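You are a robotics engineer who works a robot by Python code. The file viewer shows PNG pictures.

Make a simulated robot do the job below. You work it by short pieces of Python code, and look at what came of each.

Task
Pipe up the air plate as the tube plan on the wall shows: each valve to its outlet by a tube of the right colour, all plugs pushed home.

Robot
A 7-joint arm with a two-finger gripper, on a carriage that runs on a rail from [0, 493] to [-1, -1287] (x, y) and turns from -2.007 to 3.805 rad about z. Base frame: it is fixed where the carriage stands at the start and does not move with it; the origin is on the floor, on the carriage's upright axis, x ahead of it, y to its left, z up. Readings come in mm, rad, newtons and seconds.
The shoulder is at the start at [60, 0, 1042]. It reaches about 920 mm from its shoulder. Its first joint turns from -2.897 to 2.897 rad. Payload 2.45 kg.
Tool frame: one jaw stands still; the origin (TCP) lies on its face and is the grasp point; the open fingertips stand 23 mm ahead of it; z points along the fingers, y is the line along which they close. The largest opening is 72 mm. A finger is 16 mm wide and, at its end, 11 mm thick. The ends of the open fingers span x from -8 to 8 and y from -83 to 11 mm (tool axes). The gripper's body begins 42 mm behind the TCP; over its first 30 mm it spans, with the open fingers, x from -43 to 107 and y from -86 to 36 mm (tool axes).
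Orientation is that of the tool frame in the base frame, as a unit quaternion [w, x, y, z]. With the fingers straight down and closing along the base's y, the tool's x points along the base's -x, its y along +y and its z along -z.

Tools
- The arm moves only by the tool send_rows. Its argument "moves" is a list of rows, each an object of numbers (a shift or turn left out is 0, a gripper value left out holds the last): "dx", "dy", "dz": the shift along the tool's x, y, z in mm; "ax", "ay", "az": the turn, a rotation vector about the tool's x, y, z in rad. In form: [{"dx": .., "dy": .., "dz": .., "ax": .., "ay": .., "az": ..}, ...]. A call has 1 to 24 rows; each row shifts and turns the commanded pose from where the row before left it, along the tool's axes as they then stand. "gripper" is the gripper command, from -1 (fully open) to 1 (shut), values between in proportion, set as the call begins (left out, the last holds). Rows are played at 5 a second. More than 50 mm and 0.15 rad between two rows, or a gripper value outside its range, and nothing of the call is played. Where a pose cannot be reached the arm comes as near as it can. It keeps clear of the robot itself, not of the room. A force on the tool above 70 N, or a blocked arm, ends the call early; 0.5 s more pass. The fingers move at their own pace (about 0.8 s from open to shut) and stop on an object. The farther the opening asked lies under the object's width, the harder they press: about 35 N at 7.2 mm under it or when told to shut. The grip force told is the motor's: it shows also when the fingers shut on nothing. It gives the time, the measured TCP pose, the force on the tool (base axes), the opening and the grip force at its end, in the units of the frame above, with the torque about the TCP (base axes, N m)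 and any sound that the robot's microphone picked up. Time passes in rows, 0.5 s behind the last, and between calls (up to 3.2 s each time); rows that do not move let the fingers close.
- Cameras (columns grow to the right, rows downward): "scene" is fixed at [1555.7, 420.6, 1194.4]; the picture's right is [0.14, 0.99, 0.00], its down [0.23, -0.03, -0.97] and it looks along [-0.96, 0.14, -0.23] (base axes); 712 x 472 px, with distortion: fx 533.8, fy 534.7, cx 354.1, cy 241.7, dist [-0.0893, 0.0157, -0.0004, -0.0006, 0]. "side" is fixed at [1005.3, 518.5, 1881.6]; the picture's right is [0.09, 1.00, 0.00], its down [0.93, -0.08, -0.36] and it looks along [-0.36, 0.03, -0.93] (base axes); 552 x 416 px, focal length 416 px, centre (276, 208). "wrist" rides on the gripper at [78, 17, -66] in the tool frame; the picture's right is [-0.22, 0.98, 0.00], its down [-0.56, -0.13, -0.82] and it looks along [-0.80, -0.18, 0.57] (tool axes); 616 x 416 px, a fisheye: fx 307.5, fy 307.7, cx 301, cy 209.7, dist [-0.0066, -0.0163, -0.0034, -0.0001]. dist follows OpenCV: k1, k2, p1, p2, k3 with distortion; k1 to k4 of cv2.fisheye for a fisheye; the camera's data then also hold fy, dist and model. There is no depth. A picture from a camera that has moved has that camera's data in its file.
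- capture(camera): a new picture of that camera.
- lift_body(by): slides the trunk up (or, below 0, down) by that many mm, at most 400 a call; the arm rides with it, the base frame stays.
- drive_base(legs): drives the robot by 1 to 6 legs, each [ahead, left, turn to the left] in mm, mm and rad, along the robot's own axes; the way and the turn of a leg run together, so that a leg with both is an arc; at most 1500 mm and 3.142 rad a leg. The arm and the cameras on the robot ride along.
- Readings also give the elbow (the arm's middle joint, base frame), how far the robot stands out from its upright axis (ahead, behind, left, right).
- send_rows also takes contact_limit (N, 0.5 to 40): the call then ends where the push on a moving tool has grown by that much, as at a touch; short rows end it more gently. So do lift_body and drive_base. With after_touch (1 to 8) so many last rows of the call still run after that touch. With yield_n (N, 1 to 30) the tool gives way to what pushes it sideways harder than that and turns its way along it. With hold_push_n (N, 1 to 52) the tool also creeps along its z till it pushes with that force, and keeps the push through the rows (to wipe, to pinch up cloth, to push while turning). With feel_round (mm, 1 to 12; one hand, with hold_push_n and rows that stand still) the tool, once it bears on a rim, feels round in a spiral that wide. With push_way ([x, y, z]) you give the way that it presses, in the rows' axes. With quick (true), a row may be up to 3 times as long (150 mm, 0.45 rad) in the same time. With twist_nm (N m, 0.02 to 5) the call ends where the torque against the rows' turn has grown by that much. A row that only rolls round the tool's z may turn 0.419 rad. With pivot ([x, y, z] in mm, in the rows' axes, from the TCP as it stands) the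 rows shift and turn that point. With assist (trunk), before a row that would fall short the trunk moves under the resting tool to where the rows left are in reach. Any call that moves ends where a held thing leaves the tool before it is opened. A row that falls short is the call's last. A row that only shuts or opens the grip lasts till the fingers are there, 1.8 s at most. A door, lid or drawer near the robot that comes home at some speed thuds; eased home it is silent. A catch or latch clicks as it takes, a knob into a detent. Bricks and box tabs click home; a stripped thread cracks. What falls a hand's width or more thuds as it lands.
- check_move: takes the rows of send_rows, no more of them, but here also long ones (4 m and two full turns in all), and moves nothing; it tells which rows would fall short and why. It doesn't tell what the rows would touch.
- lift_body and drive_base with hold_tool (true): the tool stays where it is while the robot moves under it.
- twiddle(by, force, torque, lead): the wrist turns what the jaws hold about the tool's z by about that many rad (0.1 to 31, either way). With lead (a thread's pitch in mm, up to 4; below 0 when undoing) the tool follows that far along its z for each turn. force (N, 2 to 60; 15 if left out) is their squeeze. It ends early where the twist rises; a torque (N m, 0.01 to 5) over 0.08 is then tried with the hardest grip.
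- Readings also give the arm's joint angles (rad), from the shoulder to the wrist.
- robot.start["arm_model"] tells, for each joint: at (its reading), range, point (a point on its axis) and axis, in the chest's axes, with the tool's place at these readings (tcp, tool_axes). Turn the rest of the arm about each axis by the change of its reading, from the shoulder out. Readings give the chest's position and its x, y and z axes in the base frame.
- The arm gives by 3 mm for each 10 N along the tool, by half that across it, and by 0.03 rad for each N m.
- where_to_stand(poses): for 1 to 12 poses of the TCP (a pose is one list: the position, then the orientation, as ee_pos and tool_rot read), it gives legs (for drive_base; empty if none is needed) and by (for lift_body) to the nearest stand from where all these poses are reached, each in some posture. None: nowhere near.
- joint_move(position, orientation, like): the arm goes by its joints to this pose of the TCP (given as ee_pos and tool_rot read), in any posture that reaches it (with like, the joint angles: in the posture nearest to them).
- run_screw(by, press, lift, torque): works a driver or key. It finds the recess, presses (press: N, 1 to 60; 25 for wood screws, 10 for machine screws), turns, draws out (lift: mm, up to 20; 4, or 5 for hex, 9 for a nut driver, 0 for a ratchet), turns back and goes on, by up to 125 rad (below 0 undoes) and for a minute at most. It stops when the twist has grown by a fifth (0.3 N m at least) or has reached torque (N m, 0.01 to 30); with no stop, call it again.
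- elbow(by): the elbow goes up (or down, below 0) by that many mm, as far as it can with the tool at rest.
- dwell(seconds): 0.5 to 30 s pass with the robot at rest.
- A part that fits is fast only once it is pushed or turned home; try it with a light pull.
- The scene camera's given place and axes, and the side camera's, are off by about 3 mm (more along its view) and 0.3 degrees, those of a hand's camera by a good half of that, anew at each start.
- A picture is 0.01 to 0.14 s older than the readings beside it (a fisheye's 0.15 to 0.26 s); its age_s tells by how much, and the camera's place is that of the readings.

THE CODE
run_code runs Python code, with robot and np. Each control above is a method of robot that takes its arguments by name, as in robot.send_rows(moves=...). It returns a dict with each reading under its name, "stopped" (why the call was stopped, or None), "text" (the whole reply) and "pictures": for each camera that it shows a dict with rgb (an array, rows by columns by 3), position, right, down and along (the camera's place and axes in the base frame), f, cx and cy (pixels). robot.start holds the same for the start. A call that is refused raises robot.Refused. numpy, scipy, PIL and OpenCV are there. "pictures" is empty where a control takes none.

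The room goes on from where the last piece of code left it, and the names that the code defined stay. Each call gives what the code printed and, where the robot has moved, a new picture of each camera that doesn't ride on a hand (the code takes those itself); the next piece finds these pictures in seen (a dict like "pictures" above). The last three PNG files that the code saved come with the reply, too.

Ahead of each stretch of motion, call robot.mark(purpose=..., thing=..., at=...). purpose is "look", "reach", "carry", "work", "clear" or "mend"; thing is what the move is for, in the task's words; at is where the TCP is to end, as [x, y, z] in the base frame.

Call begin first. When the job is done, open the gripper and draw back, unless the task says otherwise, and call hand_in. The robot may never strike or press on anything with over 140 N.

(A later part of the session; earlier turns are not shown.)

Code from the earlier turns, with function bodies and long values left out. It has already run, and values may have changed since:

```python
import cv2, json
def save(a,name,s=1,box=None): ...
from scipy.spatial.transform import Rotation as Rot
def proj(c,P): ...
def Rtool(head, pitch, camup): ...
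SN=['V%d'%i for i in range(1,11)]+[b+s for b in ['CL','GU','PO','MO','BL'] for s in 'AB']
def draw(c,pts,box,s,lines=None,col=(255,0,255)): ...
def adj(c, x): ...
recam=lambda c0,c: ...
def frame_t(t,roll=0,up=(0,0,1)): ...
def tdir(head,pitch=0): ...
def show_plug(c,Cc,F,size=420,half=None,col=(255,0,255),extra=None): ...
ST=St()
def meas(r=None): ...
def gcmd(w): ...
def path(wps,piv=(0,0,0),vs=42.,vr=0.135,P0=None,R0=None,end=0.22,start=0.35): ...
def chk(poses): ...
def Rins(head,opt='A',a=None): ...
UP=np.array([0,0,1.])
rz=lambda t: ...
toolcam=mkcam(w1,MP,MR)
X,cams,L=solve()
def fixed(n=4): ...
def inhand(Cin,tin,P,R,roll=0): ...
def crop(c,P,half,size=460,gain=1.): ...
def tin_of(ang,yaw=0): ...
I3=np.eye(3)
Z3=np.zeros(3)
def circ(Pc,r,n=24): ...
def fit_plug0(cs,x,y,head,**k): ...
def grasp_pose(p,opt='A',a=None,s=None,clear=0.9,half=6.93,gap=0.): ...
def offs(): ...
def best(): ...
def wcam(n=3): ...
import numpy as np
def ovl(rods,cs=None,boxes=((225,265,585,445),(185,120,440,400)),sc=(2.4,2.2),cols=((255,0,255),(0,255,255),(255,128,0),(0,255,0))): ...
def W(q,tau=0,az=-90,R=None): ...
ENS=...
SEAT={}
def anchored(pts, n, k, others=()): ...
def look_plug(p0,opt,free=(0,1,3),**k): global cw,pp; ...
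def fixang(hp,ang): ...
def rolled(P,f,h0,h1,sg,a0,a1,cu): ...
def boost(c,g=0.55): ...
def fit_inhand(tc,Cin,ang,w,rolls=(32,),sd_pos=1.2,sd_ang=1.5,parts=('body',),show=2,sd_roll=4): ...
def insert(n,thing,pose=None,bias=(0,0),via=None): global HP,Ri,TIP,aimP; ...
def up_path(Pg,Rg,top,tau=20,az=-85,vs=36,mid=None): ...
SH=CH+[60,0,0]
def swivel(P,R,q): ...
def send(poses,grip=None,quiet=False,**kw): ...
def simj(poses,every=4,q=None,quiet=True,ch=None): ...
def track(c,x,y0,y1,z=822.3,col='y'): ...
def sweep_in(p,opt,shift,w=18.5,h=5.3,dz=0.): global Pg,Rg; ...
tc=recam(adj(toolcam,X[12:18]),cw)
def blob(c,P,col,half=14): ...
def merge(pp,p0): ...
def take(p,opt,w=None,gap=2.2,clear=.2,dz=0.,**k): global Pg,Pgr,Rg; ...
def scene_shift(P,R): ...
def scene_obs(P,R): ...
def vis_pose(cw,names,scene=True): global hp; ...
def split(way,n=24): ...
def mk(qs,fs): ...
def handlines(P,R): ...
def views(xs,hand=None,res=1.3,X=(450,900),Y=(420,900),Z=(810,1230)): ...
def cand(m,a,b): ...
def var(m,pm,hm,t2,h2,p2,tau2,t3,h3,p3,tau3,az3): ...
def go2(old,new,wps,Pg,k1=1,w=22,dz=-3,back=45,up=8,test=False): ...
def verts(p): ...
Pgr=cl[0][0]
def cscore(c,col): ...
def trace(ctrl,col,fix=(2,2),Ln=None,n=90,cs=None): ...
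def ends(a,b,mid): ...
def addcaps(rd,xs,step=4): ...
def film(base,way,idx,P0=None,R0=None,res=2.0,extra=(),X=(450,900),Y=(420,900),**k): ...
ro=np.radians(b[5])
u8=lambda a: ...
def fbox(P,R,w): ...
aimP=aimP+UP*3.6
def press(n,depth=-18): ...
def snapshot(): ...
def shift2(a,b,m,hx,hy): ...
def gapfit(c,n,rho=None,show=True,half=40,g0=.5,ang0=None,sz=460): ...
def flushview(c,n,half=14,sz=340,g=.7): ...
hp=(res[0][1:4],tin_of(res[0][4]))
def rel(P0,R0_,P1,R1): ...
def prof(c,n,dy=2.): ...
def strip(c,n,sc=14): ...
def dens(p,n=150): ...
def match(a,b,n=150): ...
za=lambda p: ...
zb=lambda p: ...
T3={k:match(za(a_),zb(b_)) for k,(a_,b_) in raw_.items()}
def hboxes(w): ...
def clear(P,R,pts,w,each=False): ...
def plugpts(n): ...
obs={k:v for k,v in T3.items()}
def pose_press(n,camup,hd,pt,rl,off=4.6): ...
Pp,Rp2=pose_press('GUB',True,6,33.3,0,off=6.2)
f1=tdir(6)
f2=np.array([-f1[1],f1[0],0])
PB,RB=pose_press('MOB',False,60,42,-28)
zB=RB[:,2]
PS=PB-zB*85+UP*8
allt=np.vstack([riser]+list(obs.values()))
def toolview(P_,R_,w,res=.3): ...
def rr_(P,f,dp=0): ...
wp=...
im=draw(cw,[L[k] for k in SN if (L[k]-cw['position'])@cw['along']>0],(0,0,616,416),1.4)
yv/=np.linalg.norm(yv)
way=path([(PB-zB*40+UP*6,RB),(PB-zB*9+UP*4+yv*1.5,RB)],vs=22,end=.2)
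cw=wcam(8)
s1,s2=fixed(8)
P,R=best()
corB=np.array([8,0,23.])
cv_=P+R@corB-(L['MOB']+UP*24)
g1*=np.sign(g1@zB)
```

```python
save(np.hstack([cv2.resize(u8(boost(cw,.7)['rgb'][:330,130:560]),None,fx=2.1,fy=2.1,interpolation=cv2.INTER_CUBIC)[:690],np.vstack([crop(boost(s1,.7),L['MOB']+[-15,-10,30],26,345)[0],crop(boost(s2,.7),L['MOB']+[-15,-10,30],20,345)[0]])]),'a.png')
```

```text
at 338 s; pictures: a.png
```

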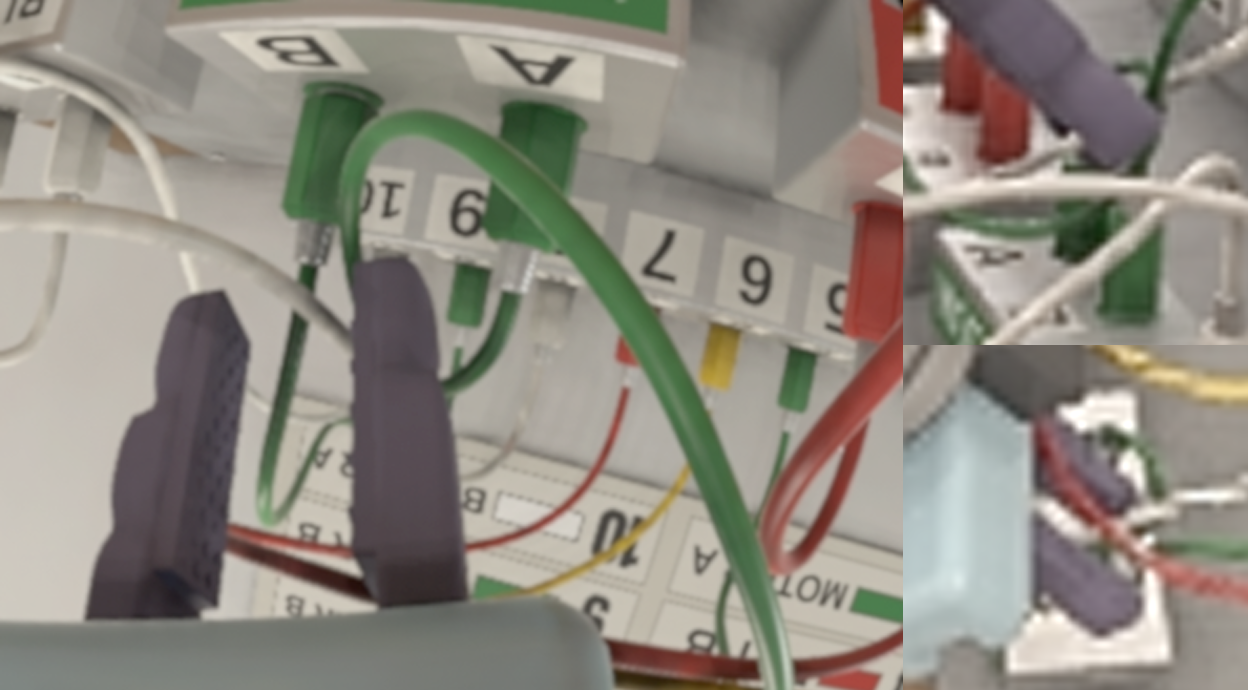

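```python
RM=Rtool(60,42,False);wM=17.;corM=np.array([8,-wM,23.]);sM=-RM[:,1];gM=tdir(60);off=best()[0]-ST.P
PM=L['MOB']+UP*24+sM*4.5-RM@corM
pre=PM+sM*2.5-gM*3+UP*9-off
way=path([(pre+UP*2-gM*3,Rtool(60,42,False)@rz(-8)),(pre,RM)],vs=12,vr=.1,end=.25);print(len(way),chk(way+[(PM-UP*8,RM)]),[round(min(cs[:,2].min() for cs in handlines(P_,R_))) for P_,R_ in way],np.linalg.norm(PM-RM[:,2]*181.6-SH))
r=send(way,grip=gcmd(wM),contact_limit=5)
cw=wcam(8);s1,s2=fixed(8);P,R=best();corM[1]=-ST.r['gripper_width']
cv_=P+R@corM-(L['MOB']+UP*24);print('corner - top: along',cv_@gM,'side',cv_@sM,'up',cv_[2])
save(np.hstack([u8(show_plug(boost(cw,.7),L['MOB']+UP*13.2,frame_t(-UP,np.radians(24)),700,80,extra=fbox(P,R,-corM[1])[:2]+[circ(L['MOB'],8),circ(L['MOA'],8)])),u8(show_plug(boost(s1,.7),L['MOB']+UP*13.2,frame_t(-UP,np.radians(24)),700,34,extra=fbox(P,R,-corM[1])[:2]))]),'a.png')
save(ovl([],boxes=((380,230,540,390),(280,210,400,340)),sc=(4.4,5.4)),'b.png')
```

```text
8 every row is in reach [870, 870, 871, 871, 872, 873, 873, 873] 710.138968954193
t 339.8 P [787.  674.3 908.6] err [-0.6 -2.4 -1.8] [-5. -2.  1.] F [-1.4, -1.4, -0.1] T [0.0, 0.02, 0.06] w 17.7 0.0 | 
corner - top: along -3.4384610543961633 side 7.653101062565811 up 8.861863987646188
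at 340 s; pictures: scene, side, a.png, b.png
```

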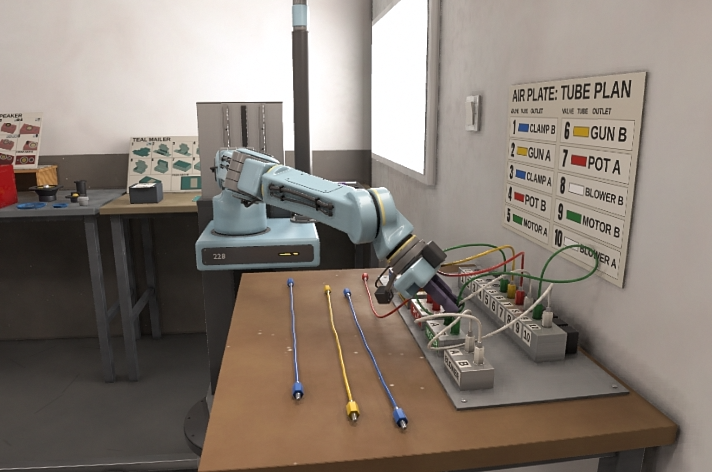

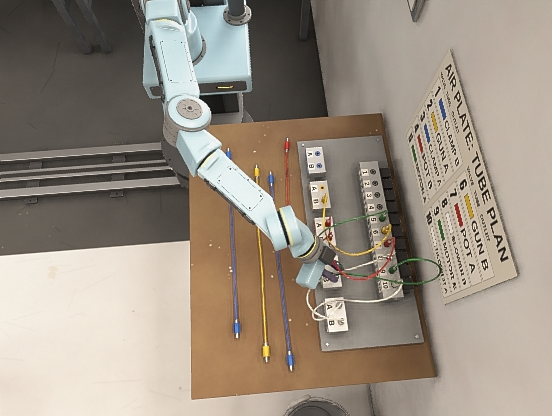

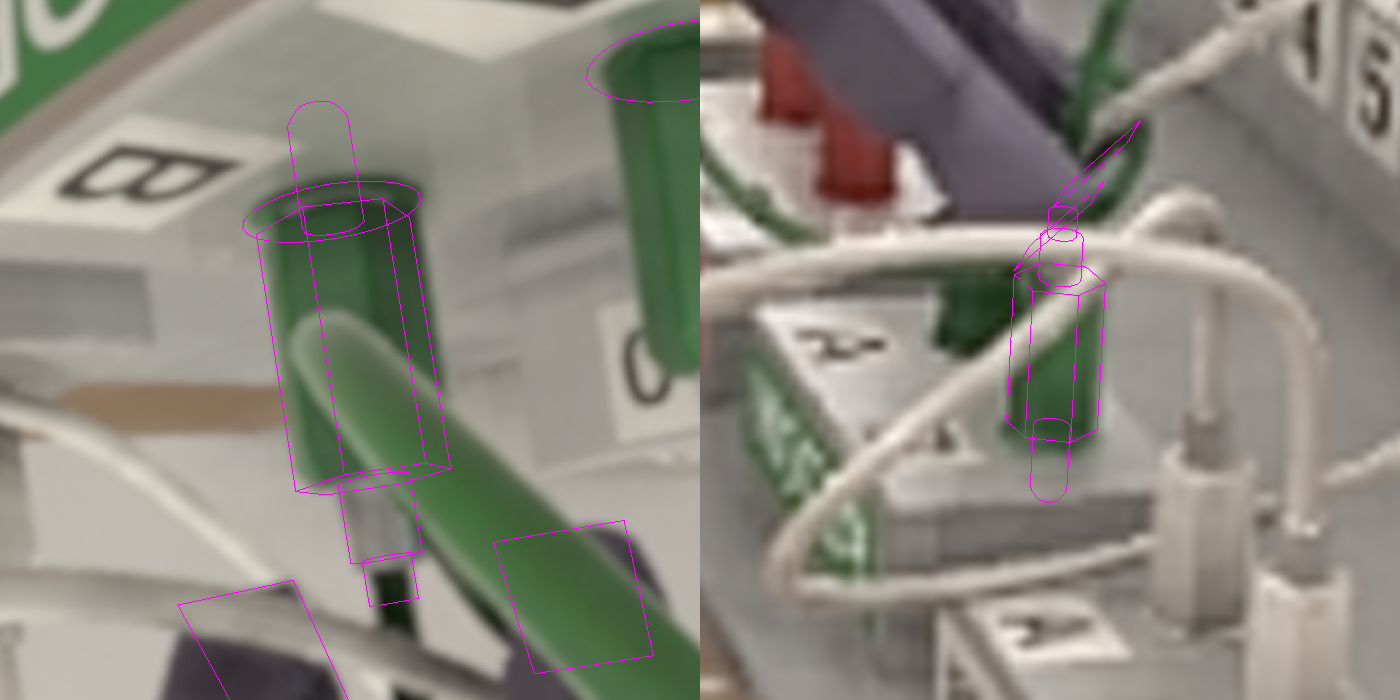

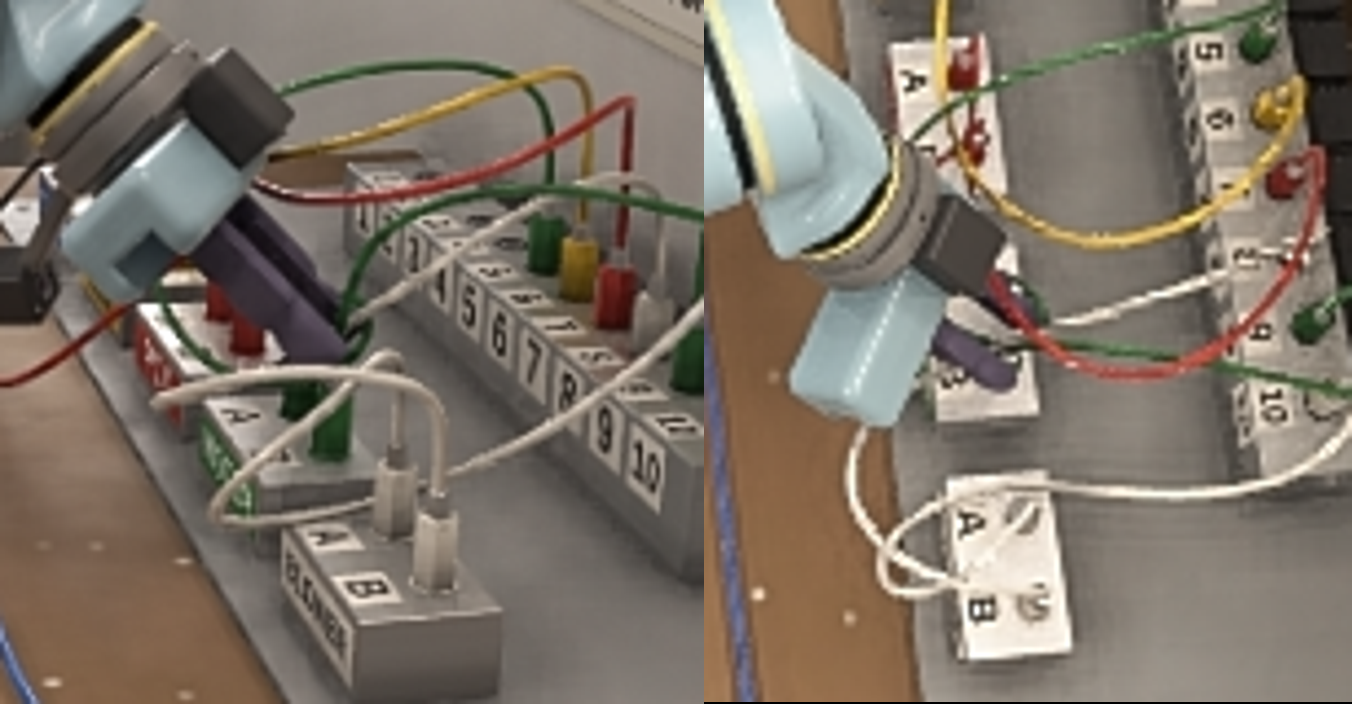

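```python
Pq=ST.P+gM*3.6-sM*3.7;h=cv_[2]
r=send([(ST.P+gM*2.5-sM*1.8-UP*2,RM),(Pq-UP*4.5,RM)]+[(Pq-UP*k,RM) for k in np.linspace(4.5,h+9,5)[1:]],contact_limit=11)
cw=wcam(8);s1,s2=fixed(8);P,R=best()
cv_=P+R@corM-(L['MOB']+UP*24);print('corner - top: along',cv_@gM,'side',cv_@sM,'up',cv_[2],ST.r['gripper_width'])
save(np.hstack([u8(show_plug(boost(cw,.7),L['MOB']+UP*12,frame_t(-UP,np.radians(24)),700,80,extra=fbox(P,R,-corM[1])[:2]+[circ(L['MOB'],8),circ(L['MOA'],8)])),crop(boost(cw,.7),L['MOB']+UP*12,80,700)[0]]),'a.png')
save(np.hstack([strip(s1,n,10) for n in ('POB','MOA','MOB')]),'b.png')
```

```text
t 341.6 P [786.5 679.5 900.4] err [ 0.3 -2.1  0. ] [ 4. -8.  1.] F [-0.6, -1.1, 1.3] T [0.0, -0.02, 0.01] w 17.8 0.4 | stopped in row 6: the force on the tool changed by as much as was asked; the commanded pose now lies on the row's line, as far along as the tool got
corner - top: along 0.5197638739755924 side 4.556098662322259 up -0.05266762759788435 17.8
at 342 s; pictures: scene, side, a.png, b.png
```

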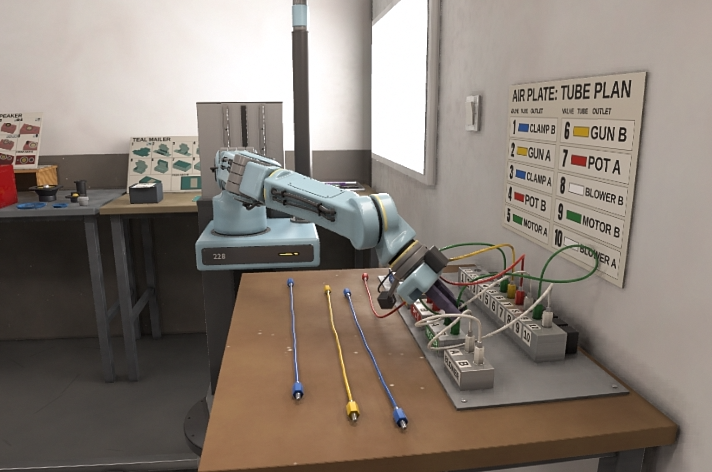

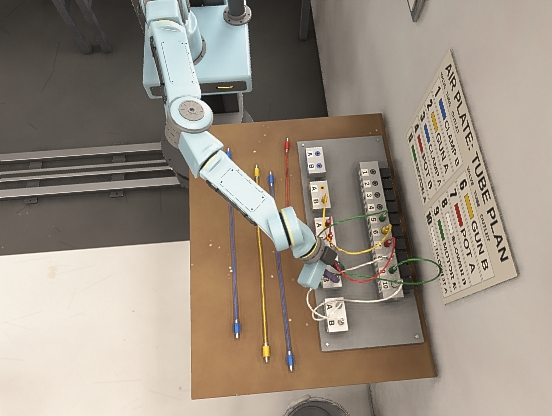

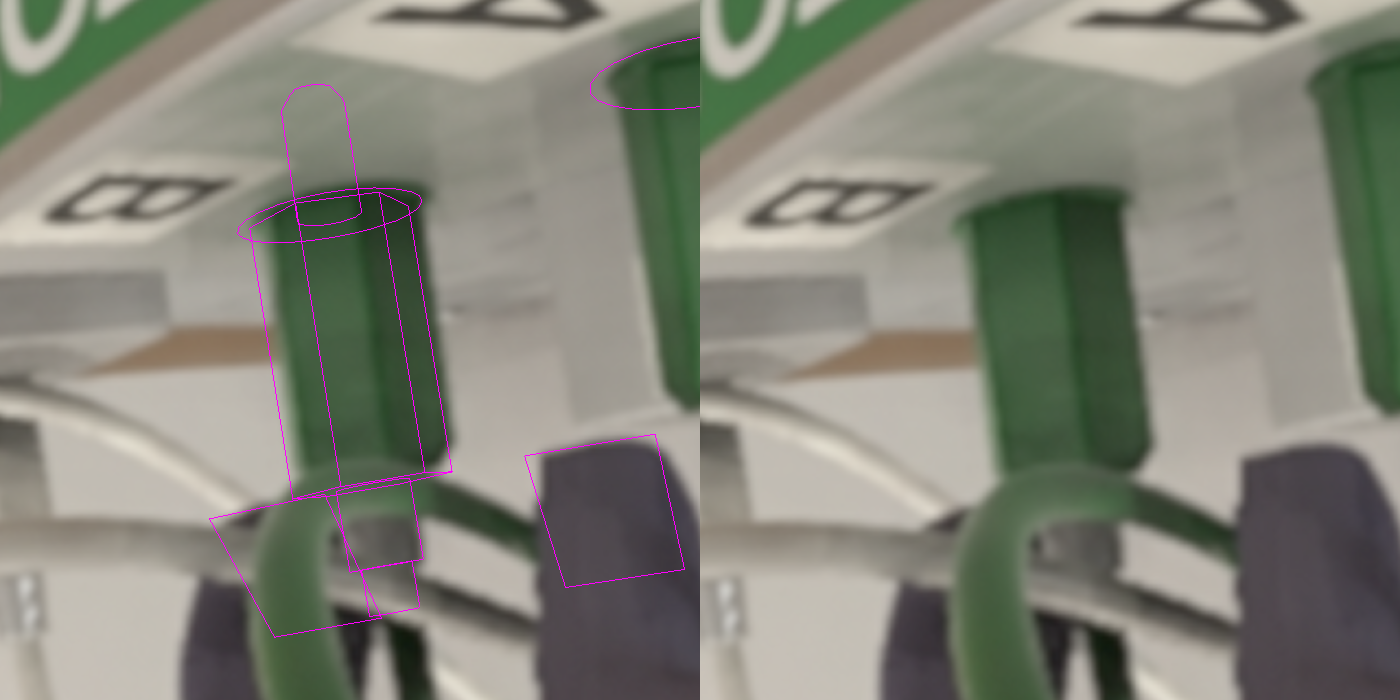

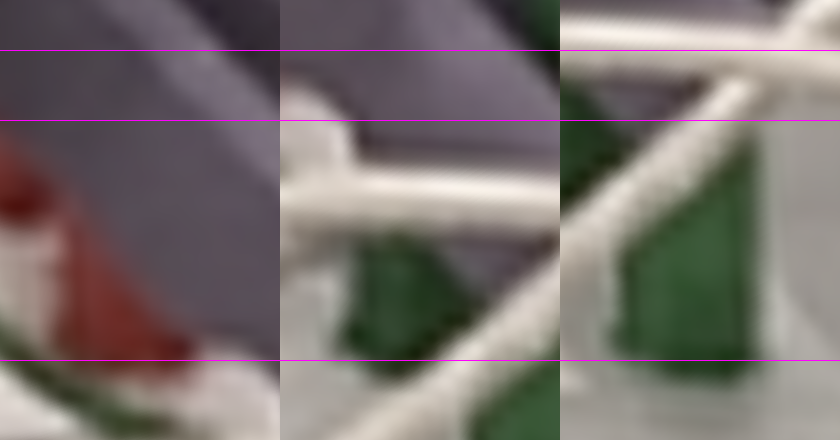

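```python
cw=wcam(20)
def upcrop(c,n,sz=340,half=19):
    eye=np.array(c['position']);v=L[n]-eye;v[2]=0;v/=np.linalg.norm(v);rt=np.cross(v,UP)
    g=np.linspace(-half,half,sz);A,B=np.meshgrid(g,-g+11);p=L[n]+A[...,None]*rt+B[...,None]*UP
    uv=proj(c,p.reshape(-1,3)).reshape(sz,sz,2).astype(np.float32);im=u8(cv2.remap(boost(c,.7)['rgb'],uv[...,0],uv[...,1],cv2.INTER_CUBIC));cv2.putText(im,n,(4,16),0,.55,(255,0,255),1,cv2.LINE_AA);return im
save(np.vstack([np.hstack([upcrop(cw,n) for n in row]) for row in (('MOB','MOA','BLA','BLB'),('POB','V8','V9','V10'))]),'a.png')
save(cv2.resize(u8(boost(cw,.7)['rgb']),None,fx=2,fy=2,interpolation=cv2.INTER_CUBIC),'b.png')
```

```text
at 342 s; pictures: a.png, b.png
```

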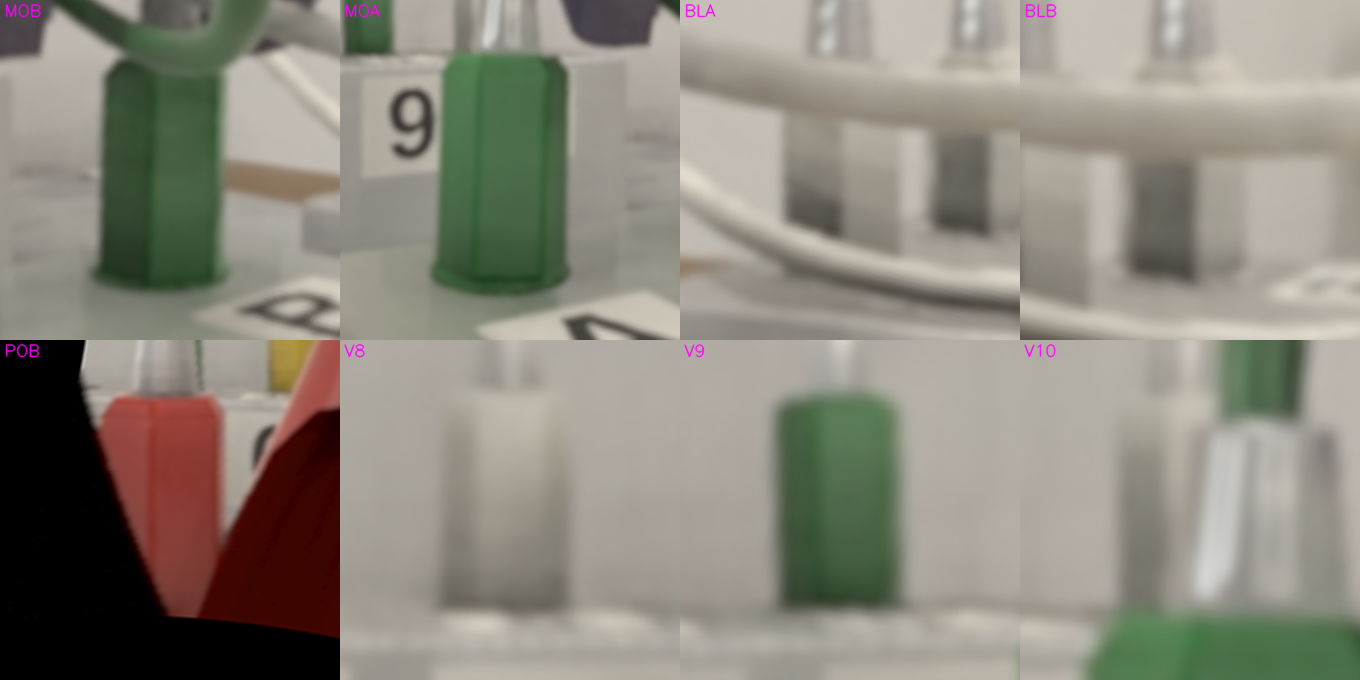

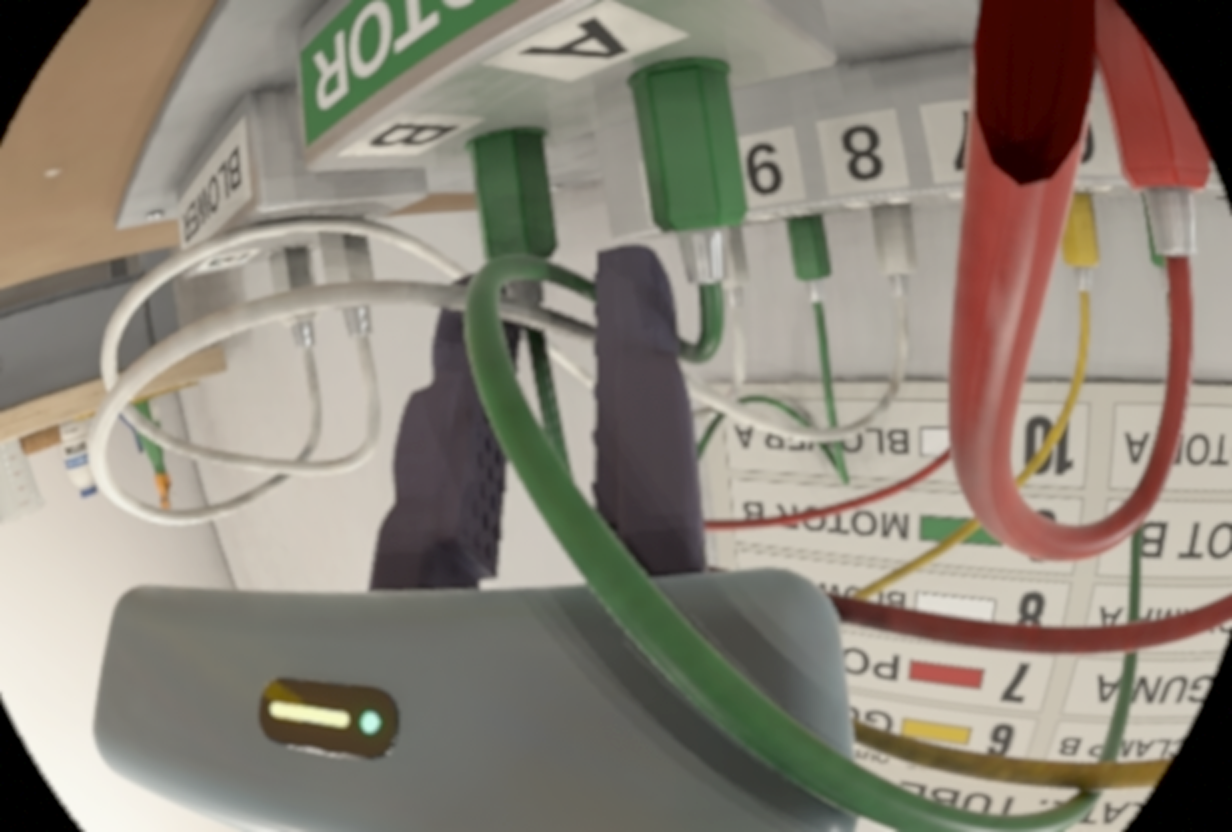

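```python
zM=RM[:,2];Pw=ST.P-zM*100+UP*8
way=path([(ST.P+UP*6+sM*2-zM*3,RM),(ST.P-zM*45+UP*8+sM*2,RM),(Pw,RM)],vs=20,end=.3)
robot.mark(purpose='clear',thing='green tube (plug in MOTOR B)',at=[float(v) for v in Pw])
r=send(way,contact_limit=4)
cw=wcam(4);s1,s2=fixed(8)
save(cv2.resize(u8(boost(cw,.7)['rgb']),None,fx=1.6,fy=1.6,interpolation=cv2.INTER_CUBIC),'a.png')
save(ovl([],boxes=((350,220,560,400),(260,130,420,340)),sc=(3.6,3.1)),'b.png')
```

```text
t 346.4 P [748.2 615.4 975.4] err [-0.8 -1.9  0.1] [ 5. -1. -1.] F [0.0, -0.5, -0.3] T [-0.01, -0.01, -0.01] w 17.1 0.1 |
at 346 s; pictures: scene, side, a.png, b.png
```

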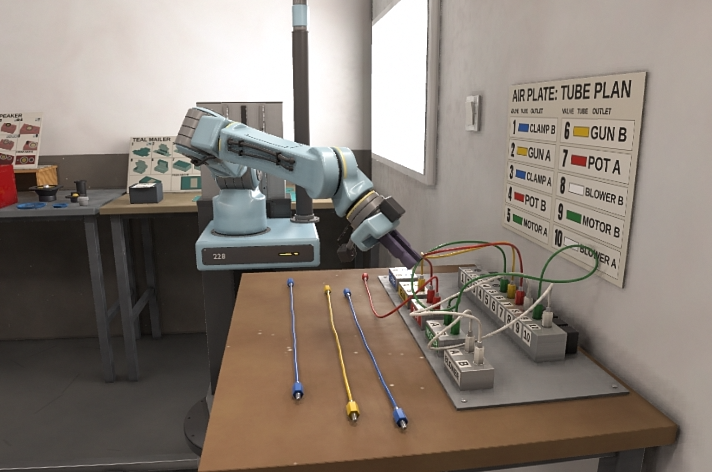

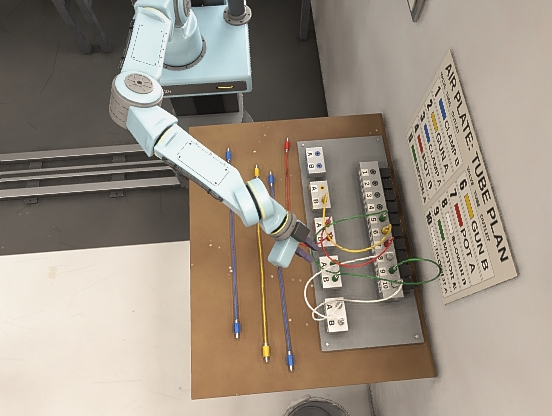

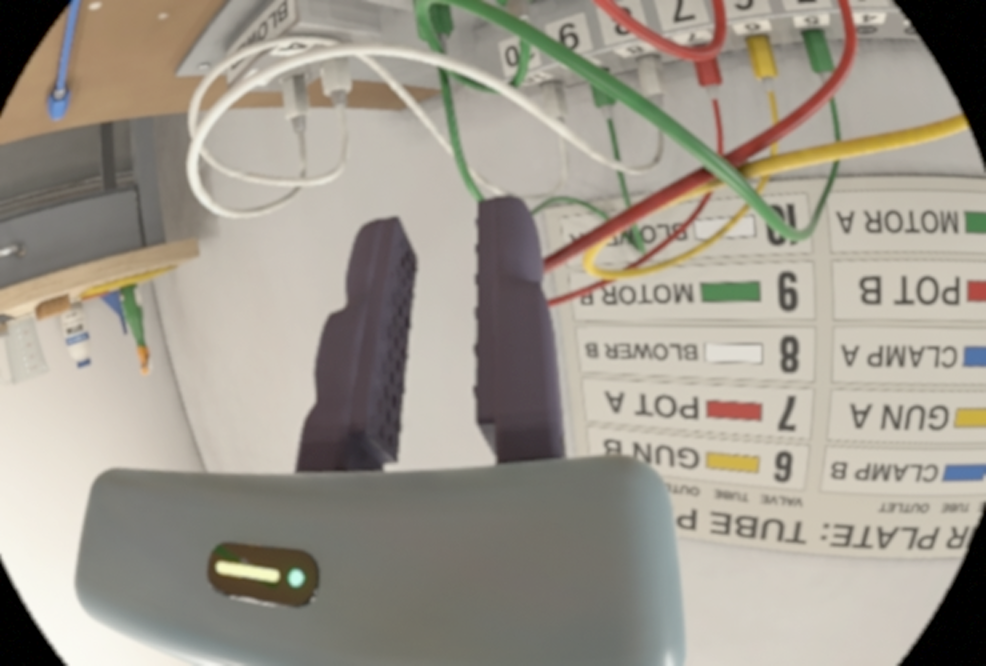

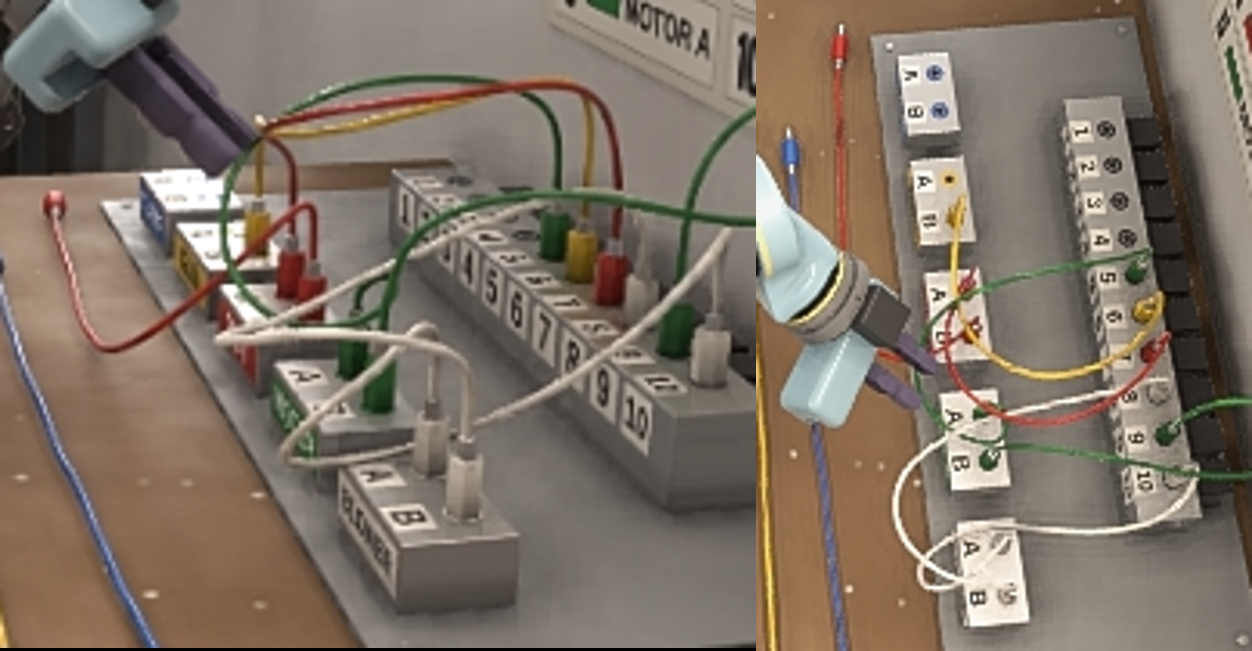

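```python
pR,e=fit_plug0([s1,s2],402,603,172,grow=4);print(pR,e)
Pg,Rg=grasp_pose(pR,'B',gap=2.2)
Rm=Rot.from_rotvec(.5*Rot.from_matrix(Rg@RM.T).as_rotvec()).as_matrix()@RM;print(np.degrees(Rot.from_matrix(Rg@RM.T).magnitude()))
wp=[(ST.P-zM*28+UP*6,RM),(np.array([560,570,985.]),Rm),(Pg+UP*40,Rg)]
way=path(wp,vs=46,vr=.145,end=.2);c_=chk(way);print(len(way),c_);o=simj(way);print([round(clear(P_,R_,allt,24)) for P_,R_ in way])
if 'every' in c_ and np.abs(np.diff(o[:,:7],axis=0)).max()<.4 and len(way)<=24:
    robot.mark(purpose='reach',thing='red tube (loose plug)',at=[float(v) for v in Pg])
    r=send(way,grip=gcmd(22));print(r['joint angles'],r['elbow'])
    s1,s2=fixed(5);Pg,Rg=look_plug(pR,'B',free=(0,1,3,5),grow=4)
```

```text
[401.4 603.  826.2 171.3   0.    0. ] 1.464204043412141
111.91980714573984
17 every row is in reach
elbow ymax 267 zmin 1123, mast 291, reach 530..650, step 0.17, qmin [ 0.2  1.2  1.2  1.2 -1.2  0.6 -2.1] qmax [ 0.4  1.3  1.5  1.8 -1.   1.5 -0.4]
[22, 39, 47, 52, 59, 70, 75, 85, 87, 93, 95, 80, 77, 83, 94, 88, 87]
t 350.3 P [412.3 590.5 885.2] err [-0.1 -1.6  0.6] [4. 1. 1.] F [-0.5, -0.6, 0.4] T [0.0, 0.04, -0.02] w 22.3 0.2 | 
[0.178, 1.351, 1.307, 1.756, -1.213, 1.515, -2.107] [458.5, 265.5, 1125.7]
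plug [402.  603.1 826.2 171.5   0.   -1.1] 1.06 off [-0.5 -1.9  0.1]
at 350 s; pictures: scene, side, a.png
```

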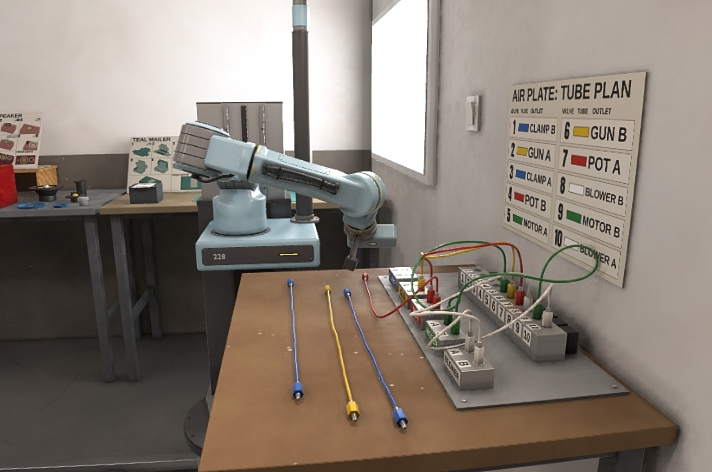

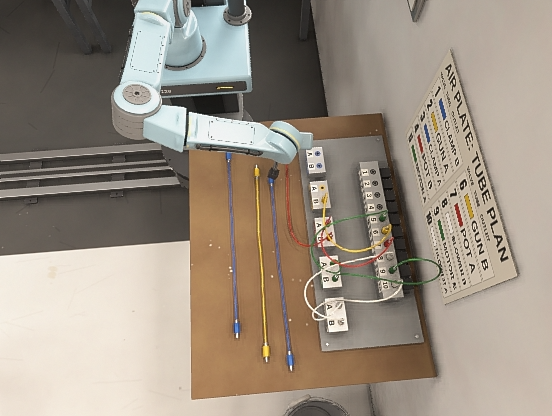

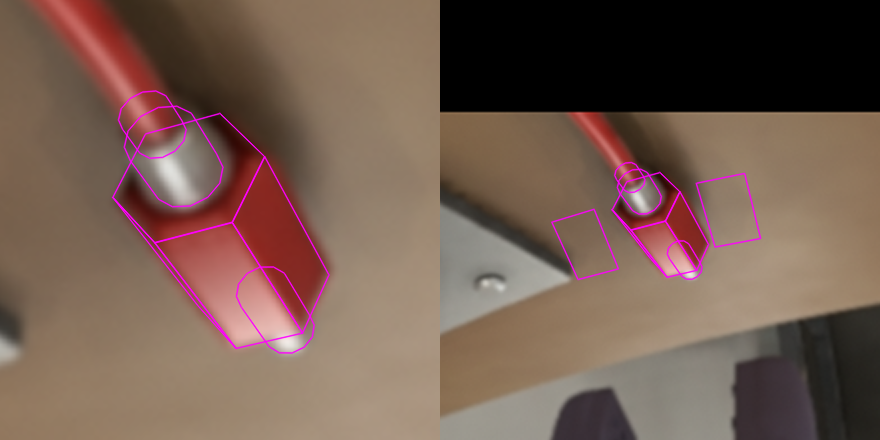

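```python
q,dz=merge(pp,pR);q[:3]-=tdir(q[3])*.8;print(q,dz)
ok=take(q,'B',dz=dz);print(ok,ST.r['joint angles'])
cw=wcam(2);P,R=best();s1,s2=fixed(3)
HP=(np.array([-0.3,-6.3,21.9]),tin_of(-56.7));TIP=HP[0]+24*HP[1]
res=fit_inhand(recam(adj(toolcam,X[12:18]),cw),HP[0],-56.7,ST.r['gripper_width']-.8,rolls=(31,),parts=('body','fer'),show=2)
save(u8(show_plug(boost(cw),*inhand(res[0][1:4],tin_of(res[0][4]),P,R,np.radians(res[0][5])),440,60)),'a.png')
c=P+R@HP[0];t=R@HP[1]
pts=[c,c-t*50+[0,0,-2],(540,592,823),(630,590,824),(695,605,850),(708,648,905)]
base=[anchored(pts,'POB',k,others=['POA','MOA','V5','V6','GUB']) for k in ENS[1:]]
Ri=Rins(24,'B',56.7);hov=W(L['V4']+[-7,-3,48])
wp=[(Pgr+UP*30,Rg),(np.array([445,595,975.]),Rtool(-8,88,True)),W((565,630,1045),14,-60,R=Rtool(0,50,True)),W((625,730,1040),12,-60,R=Rtool(14,36,True)),W((622,810,985),4,-60),hov]
way=path(wp,vs=38,vr=.125,end=.15);print(len(way),chk(way));simj(way);print([round(clear(P_,R_,np.vstack([allt]),14)) for P_,R_ in way])
ext=way+path([W(L['V4']+[0,0,-12])],P0=hov[0],R0=hov[1],vs=20)
rs,im=film(base,ext,[0,8,12,16,19,-1],anch=True,extra=[T3['R1'],T3['Y1'],T3['G2']]);save(im,'b.png')
```

```text
[402.4 603.1 826.2 171.5   0.   -1.1] -0.18337952902476562
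t 351.5 P [413.3 591.3 843.5] err [ 0.  -2.4 -0.2] [ 4.  1. -3.] F [-0.4, 0.5, -0.7] T [0.02, 0.0, 0.0] w 22.3 0.1 | 
t 352.3 P [413.4 593.4 844.2] err [-0.2 -2.3  0.5] [ 4.  1. -3.] F [-0.2, -0.4, 0.0] T [0.0, 0.02, -0.01] w 13.8 34.7 | mean force: [0.49, -0.03, 0.4]
True [0.157, 1.414, 1.26, 1.737, -1.253, 1.468, -2.098]
[[-555.3   -0.1   -6.6   20.9  -56.8   31.7   -0.7   -0.7]
 [-555.3    0.5   -6.7   20.6  -56.7   31.3   -0.7   -1.4]]
21 every row is in reach
elbow ymax 454 zmin 1104, mast 247, reach 493..604, step 0.13, qmin [-0.3  0.8  1.   1.4 -2.5  1.  -2.1] qmax [ 0.2  1.4  1.3  1.9 -1.2  1.5 -1.7]
[70, 86, 114, 123, 127, 134, 141, 139, 130, 130, 134, 132, 124, 116, 109, 98, 83, 64, 49, 43, 42]
at 352 s; pictures: scene, side, a.png, b.png
```

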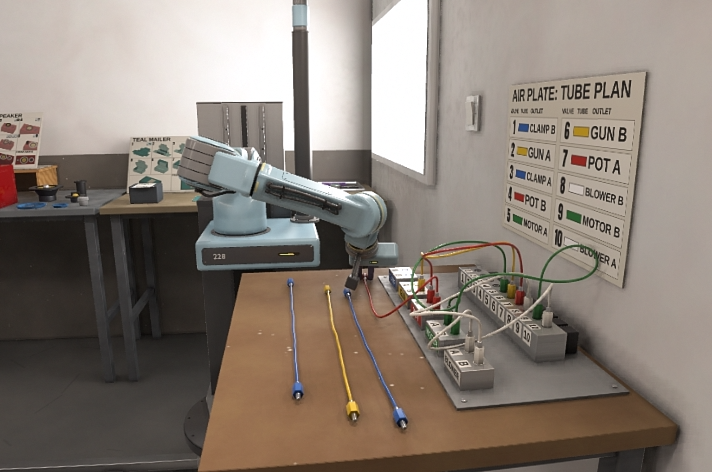

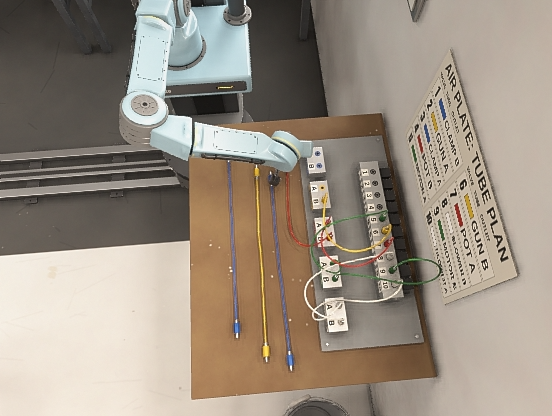

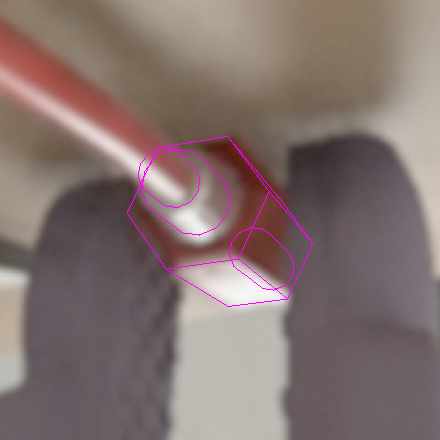

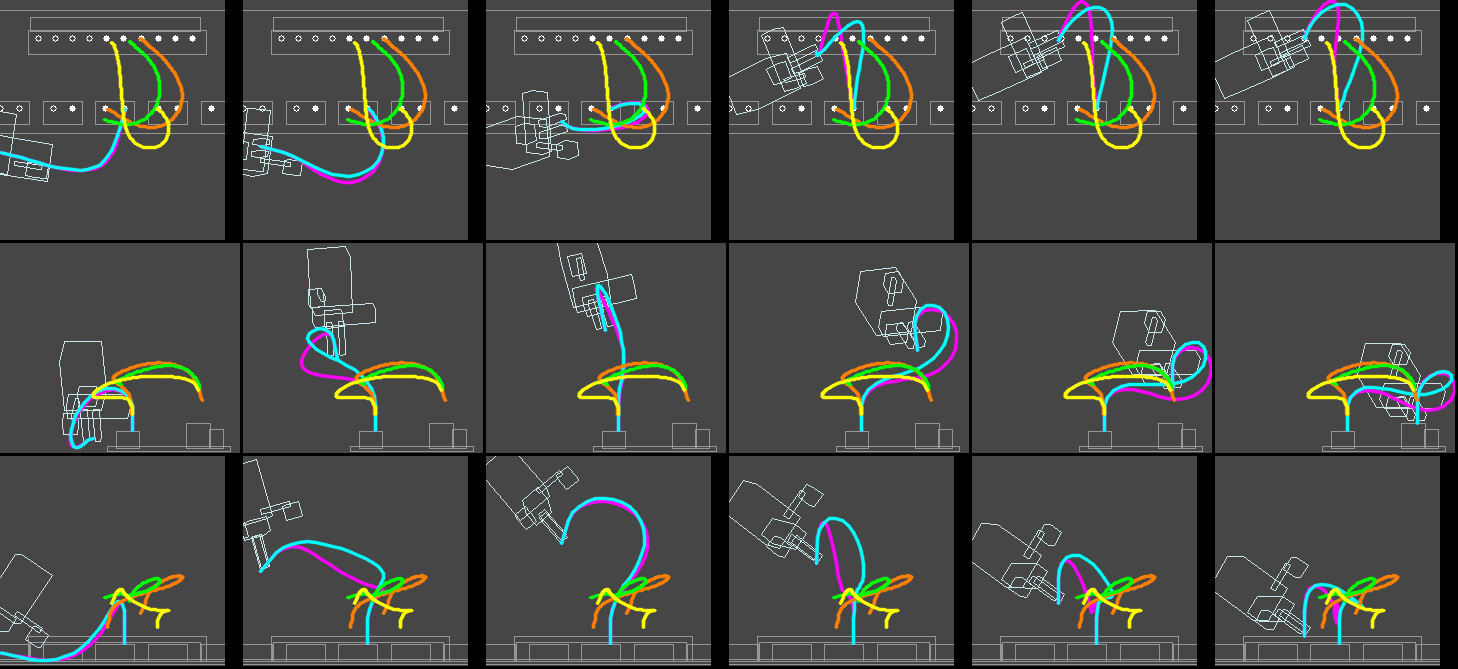

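```python
wp=[(Pgr+UP*30,Rg),(np.array([455,590,975.]),Rtool(-8,88,True)),W((595,615,1050),14,-60,R=Rtool(0,50,True)),W((655,715,1045),12,-60,R=Rtool(14,36,True)),W((625,808,990),4,-60),hov]
way=path(wp,vs=38,vr=.125,end=.15);print(len(way),chk(way));simj(way)
robot.mark(purpose='carry',thing='red tube (plug to valve 4)',at=[float(v) for v in hov[0]])
r=send(way);print(r['joint angles'],r['elbow'])
def check2(n,HP0=None):
    global cw,tc,s1,s2,hp,ro
    cw=wcam(4);tc=recam(adj(toolcam,X[12:18]),cw);s1,s2=fixed(6)
    res=fit_inhand(tc,(HP0 or HP)[0],-56.7,ST.r['gripper_width']-.8,rolls=(31,),parts=('body','fer'),show=2)
    b=res[0];hp=(b[1:4],tin_of(b[4]));ro=np.radians(b[5]);P,R=best();ex=[circ(L[n],8),circ(L[n],3.5)]
    save(np.hstack([show_plug(s1,*inhand(*hp,P,R,ro),400,24,extra=ex),u8(show_plug(boost(tc,.6),*inhand(*hp,Z3,I3,ro),400,42)),cv2.resize(draw(cw,[L[k] for k in SN if (L[k]-cw['position'])@cw['along']>0],(0,0,616,416),1),(592,400))]),'a.png')
    print('off',offs().mean(0),'tip-socket',P+R@(hp[0]+24*hp[1])-L[n],'axis',(R@hp[1])[:2]*57.3,'shoulder below fingers %.1f'%(hp[0]@hp[1]+12-19.3))
check2('V4');save(ovl([],boxes=((340,170,660,415),(250,130,470,330)),sc=(2.4,2.94)),'b.png')
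```

```text
22 every row is in reach
elbow ymax 452 zmin 1104, mast 248, reach 498..604, step 0.12, qmin [-0.3  0.9  1.   1.4 -2.5  1.  -2.1] qmax [ 0.2  1.4  1.3  1.9 -1.2  1.5 -1.7]
t 357.3 P [608.3 804.5 953.4] err [ 0.4 -3.  -1.2] [-3.  0. -2.] F [-0.5, -1.2, 0.1] T [-0.01, -0.03, -0.02] w 13.8 34.5 | 
[-0.323, 1.169, 0.976, 1.433, -2.496, 1.073, -1.674] [413.4, 449.8, 1187.9]
[[-480.7    1.4   -6.5   19.9  -57.2   32.6   -0.8   -2.5]
 [-480.7    1.4   -6.5   19.9  -57.1   32.6   -0.8   -2.5]]
off [-0.6 -0.7 -0.9] tip-socket [-8.4 -3.8 49.8] axis [-0.5 -0.4] shoulder below fingers 2.3
at 357 s; pictures: scene, side, a.png, b.png
```

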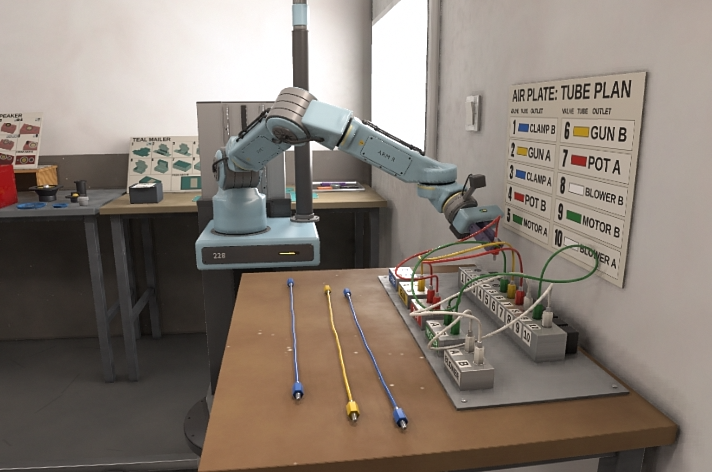

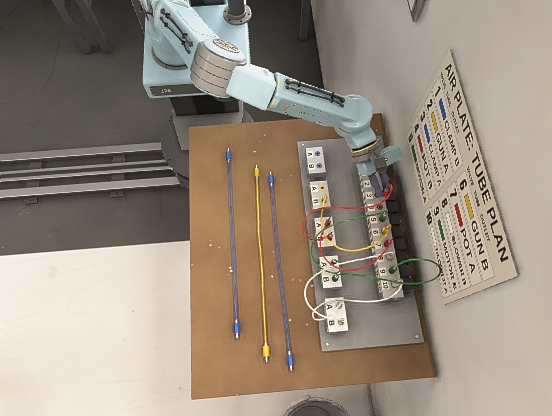

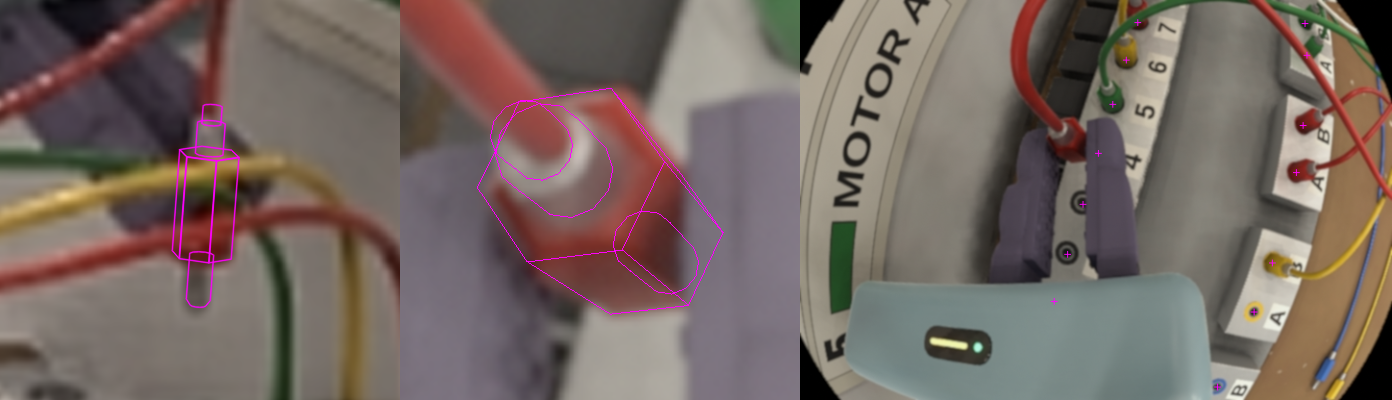

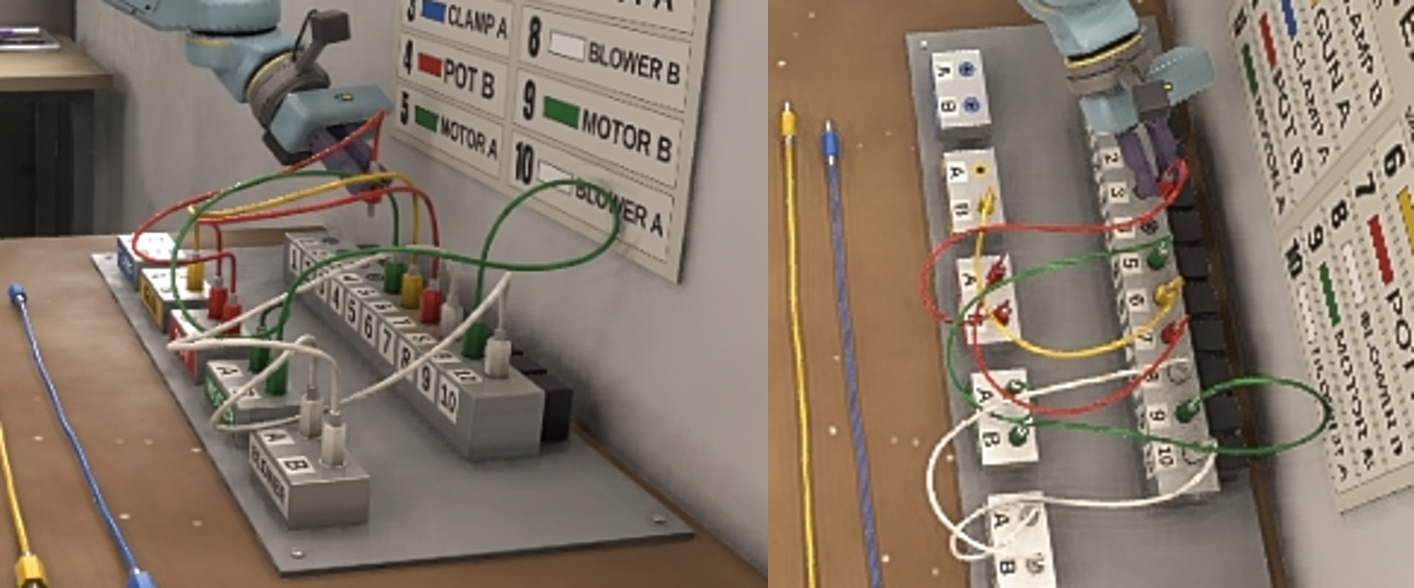

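```python
def press(n,depth=-19):
    r=send([(aimP+UP*h,Ri) for h in np.linspace((ST.P-aimP)[2],depth,6)[1:]],contact_limit=24)
    snap='snap' in r['text'];z1=(meas()[0]-aimP)[2];f1=r['wrist_force']
    if f1[2]<9.5:
        r=send([(ST.P-UP*2,Ri)]*2);snap=snap or 'snap' in r['text'];z1=(meas()[0]-aimP)[2];f1=r['wrist_force']
    if not snap: print('NO SNAP, depth',z1);return False
    ex=3.2 if n[0]=='V' else 2.6
    r=send([(aimP+UP*h,Ri) for h in (z1-1.5,z1+ex-.8,z1+ex,z1+ex)]);z2=(meas()[0]-aimP)[2];f2=r['wrist_force']
    print('seated at %.1f, under pull %.1f'%(z1,z2));SEAT[n]=(z1,z2,f1,f2)
    if z2-z1>.55 or f2[2]<-5.6:
        r=send([(aimP+UP*h,Ri) for h in (z1-2,z1-5.5,z1-5.5)]);print('pressed again')
    ST.nil=aimP+UP*(z1+.6)
    return True
hp=(hp[0]+[0,.2,0]+hp[1]*.5,hp[1])
pose=vis_pose(cw,['V2','GUA','CLB'],scene=False)
P,R=pose;print('tip-socket',P+R@(hp[0]+24*hp[1])-L['V4'],hp)
save(u8(show_plug(boost(s1,.8),*inhand(*hp,P,R,ro),400,18)),'c.png')
ok=insert('V4','red tube (plug into valve 4)',pose,via=[np.array([-2.,0,22])]);print(ok)
s1,s2=fixed(12);print([(n,prof(s1,n,3.)) for n in ('V4','V5','V6','V7')]);save(np.hstack([strip(s1,n,10) for n in ('V4','V5','V6','V7')]),'a.png')
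```

```text
V2 0.06 [1.  0.8] | GUA 0.03 [0.2 0.5] | CLB 0.77 [0.2 0. ] | 
shift [-0.6 -0.5 -0.1] [-0.2  1.   2.6] axial 0.0
tip-socket [-9.  -4.5 49.2] (array([ 0.9, -6.3, 20.1]), array([-0.8,  0. ,  0.5]))
t 360.1 P [615.2 809.9 903.2] err [-1.4 -1.9  0. ] [-0.  1.  5.] F [-0.4, -0.7, -0.5] T [-0.01, 0.0, 0.0] w 13.4 35.2 | stopped in row 5: the force on the tool changed by as much as was asked; the commanded pose now lies on the row's line, as far along as the tool got
met something at -2.0451990480264612
False
[('V4', np.float64(18.25)), ('V5', np.float64(22.75)), ('V6', np.float64(24.5)), ('V7', np.float64(24.75))]
at 360 s; pictures: scene, side, c.png, a.png
```

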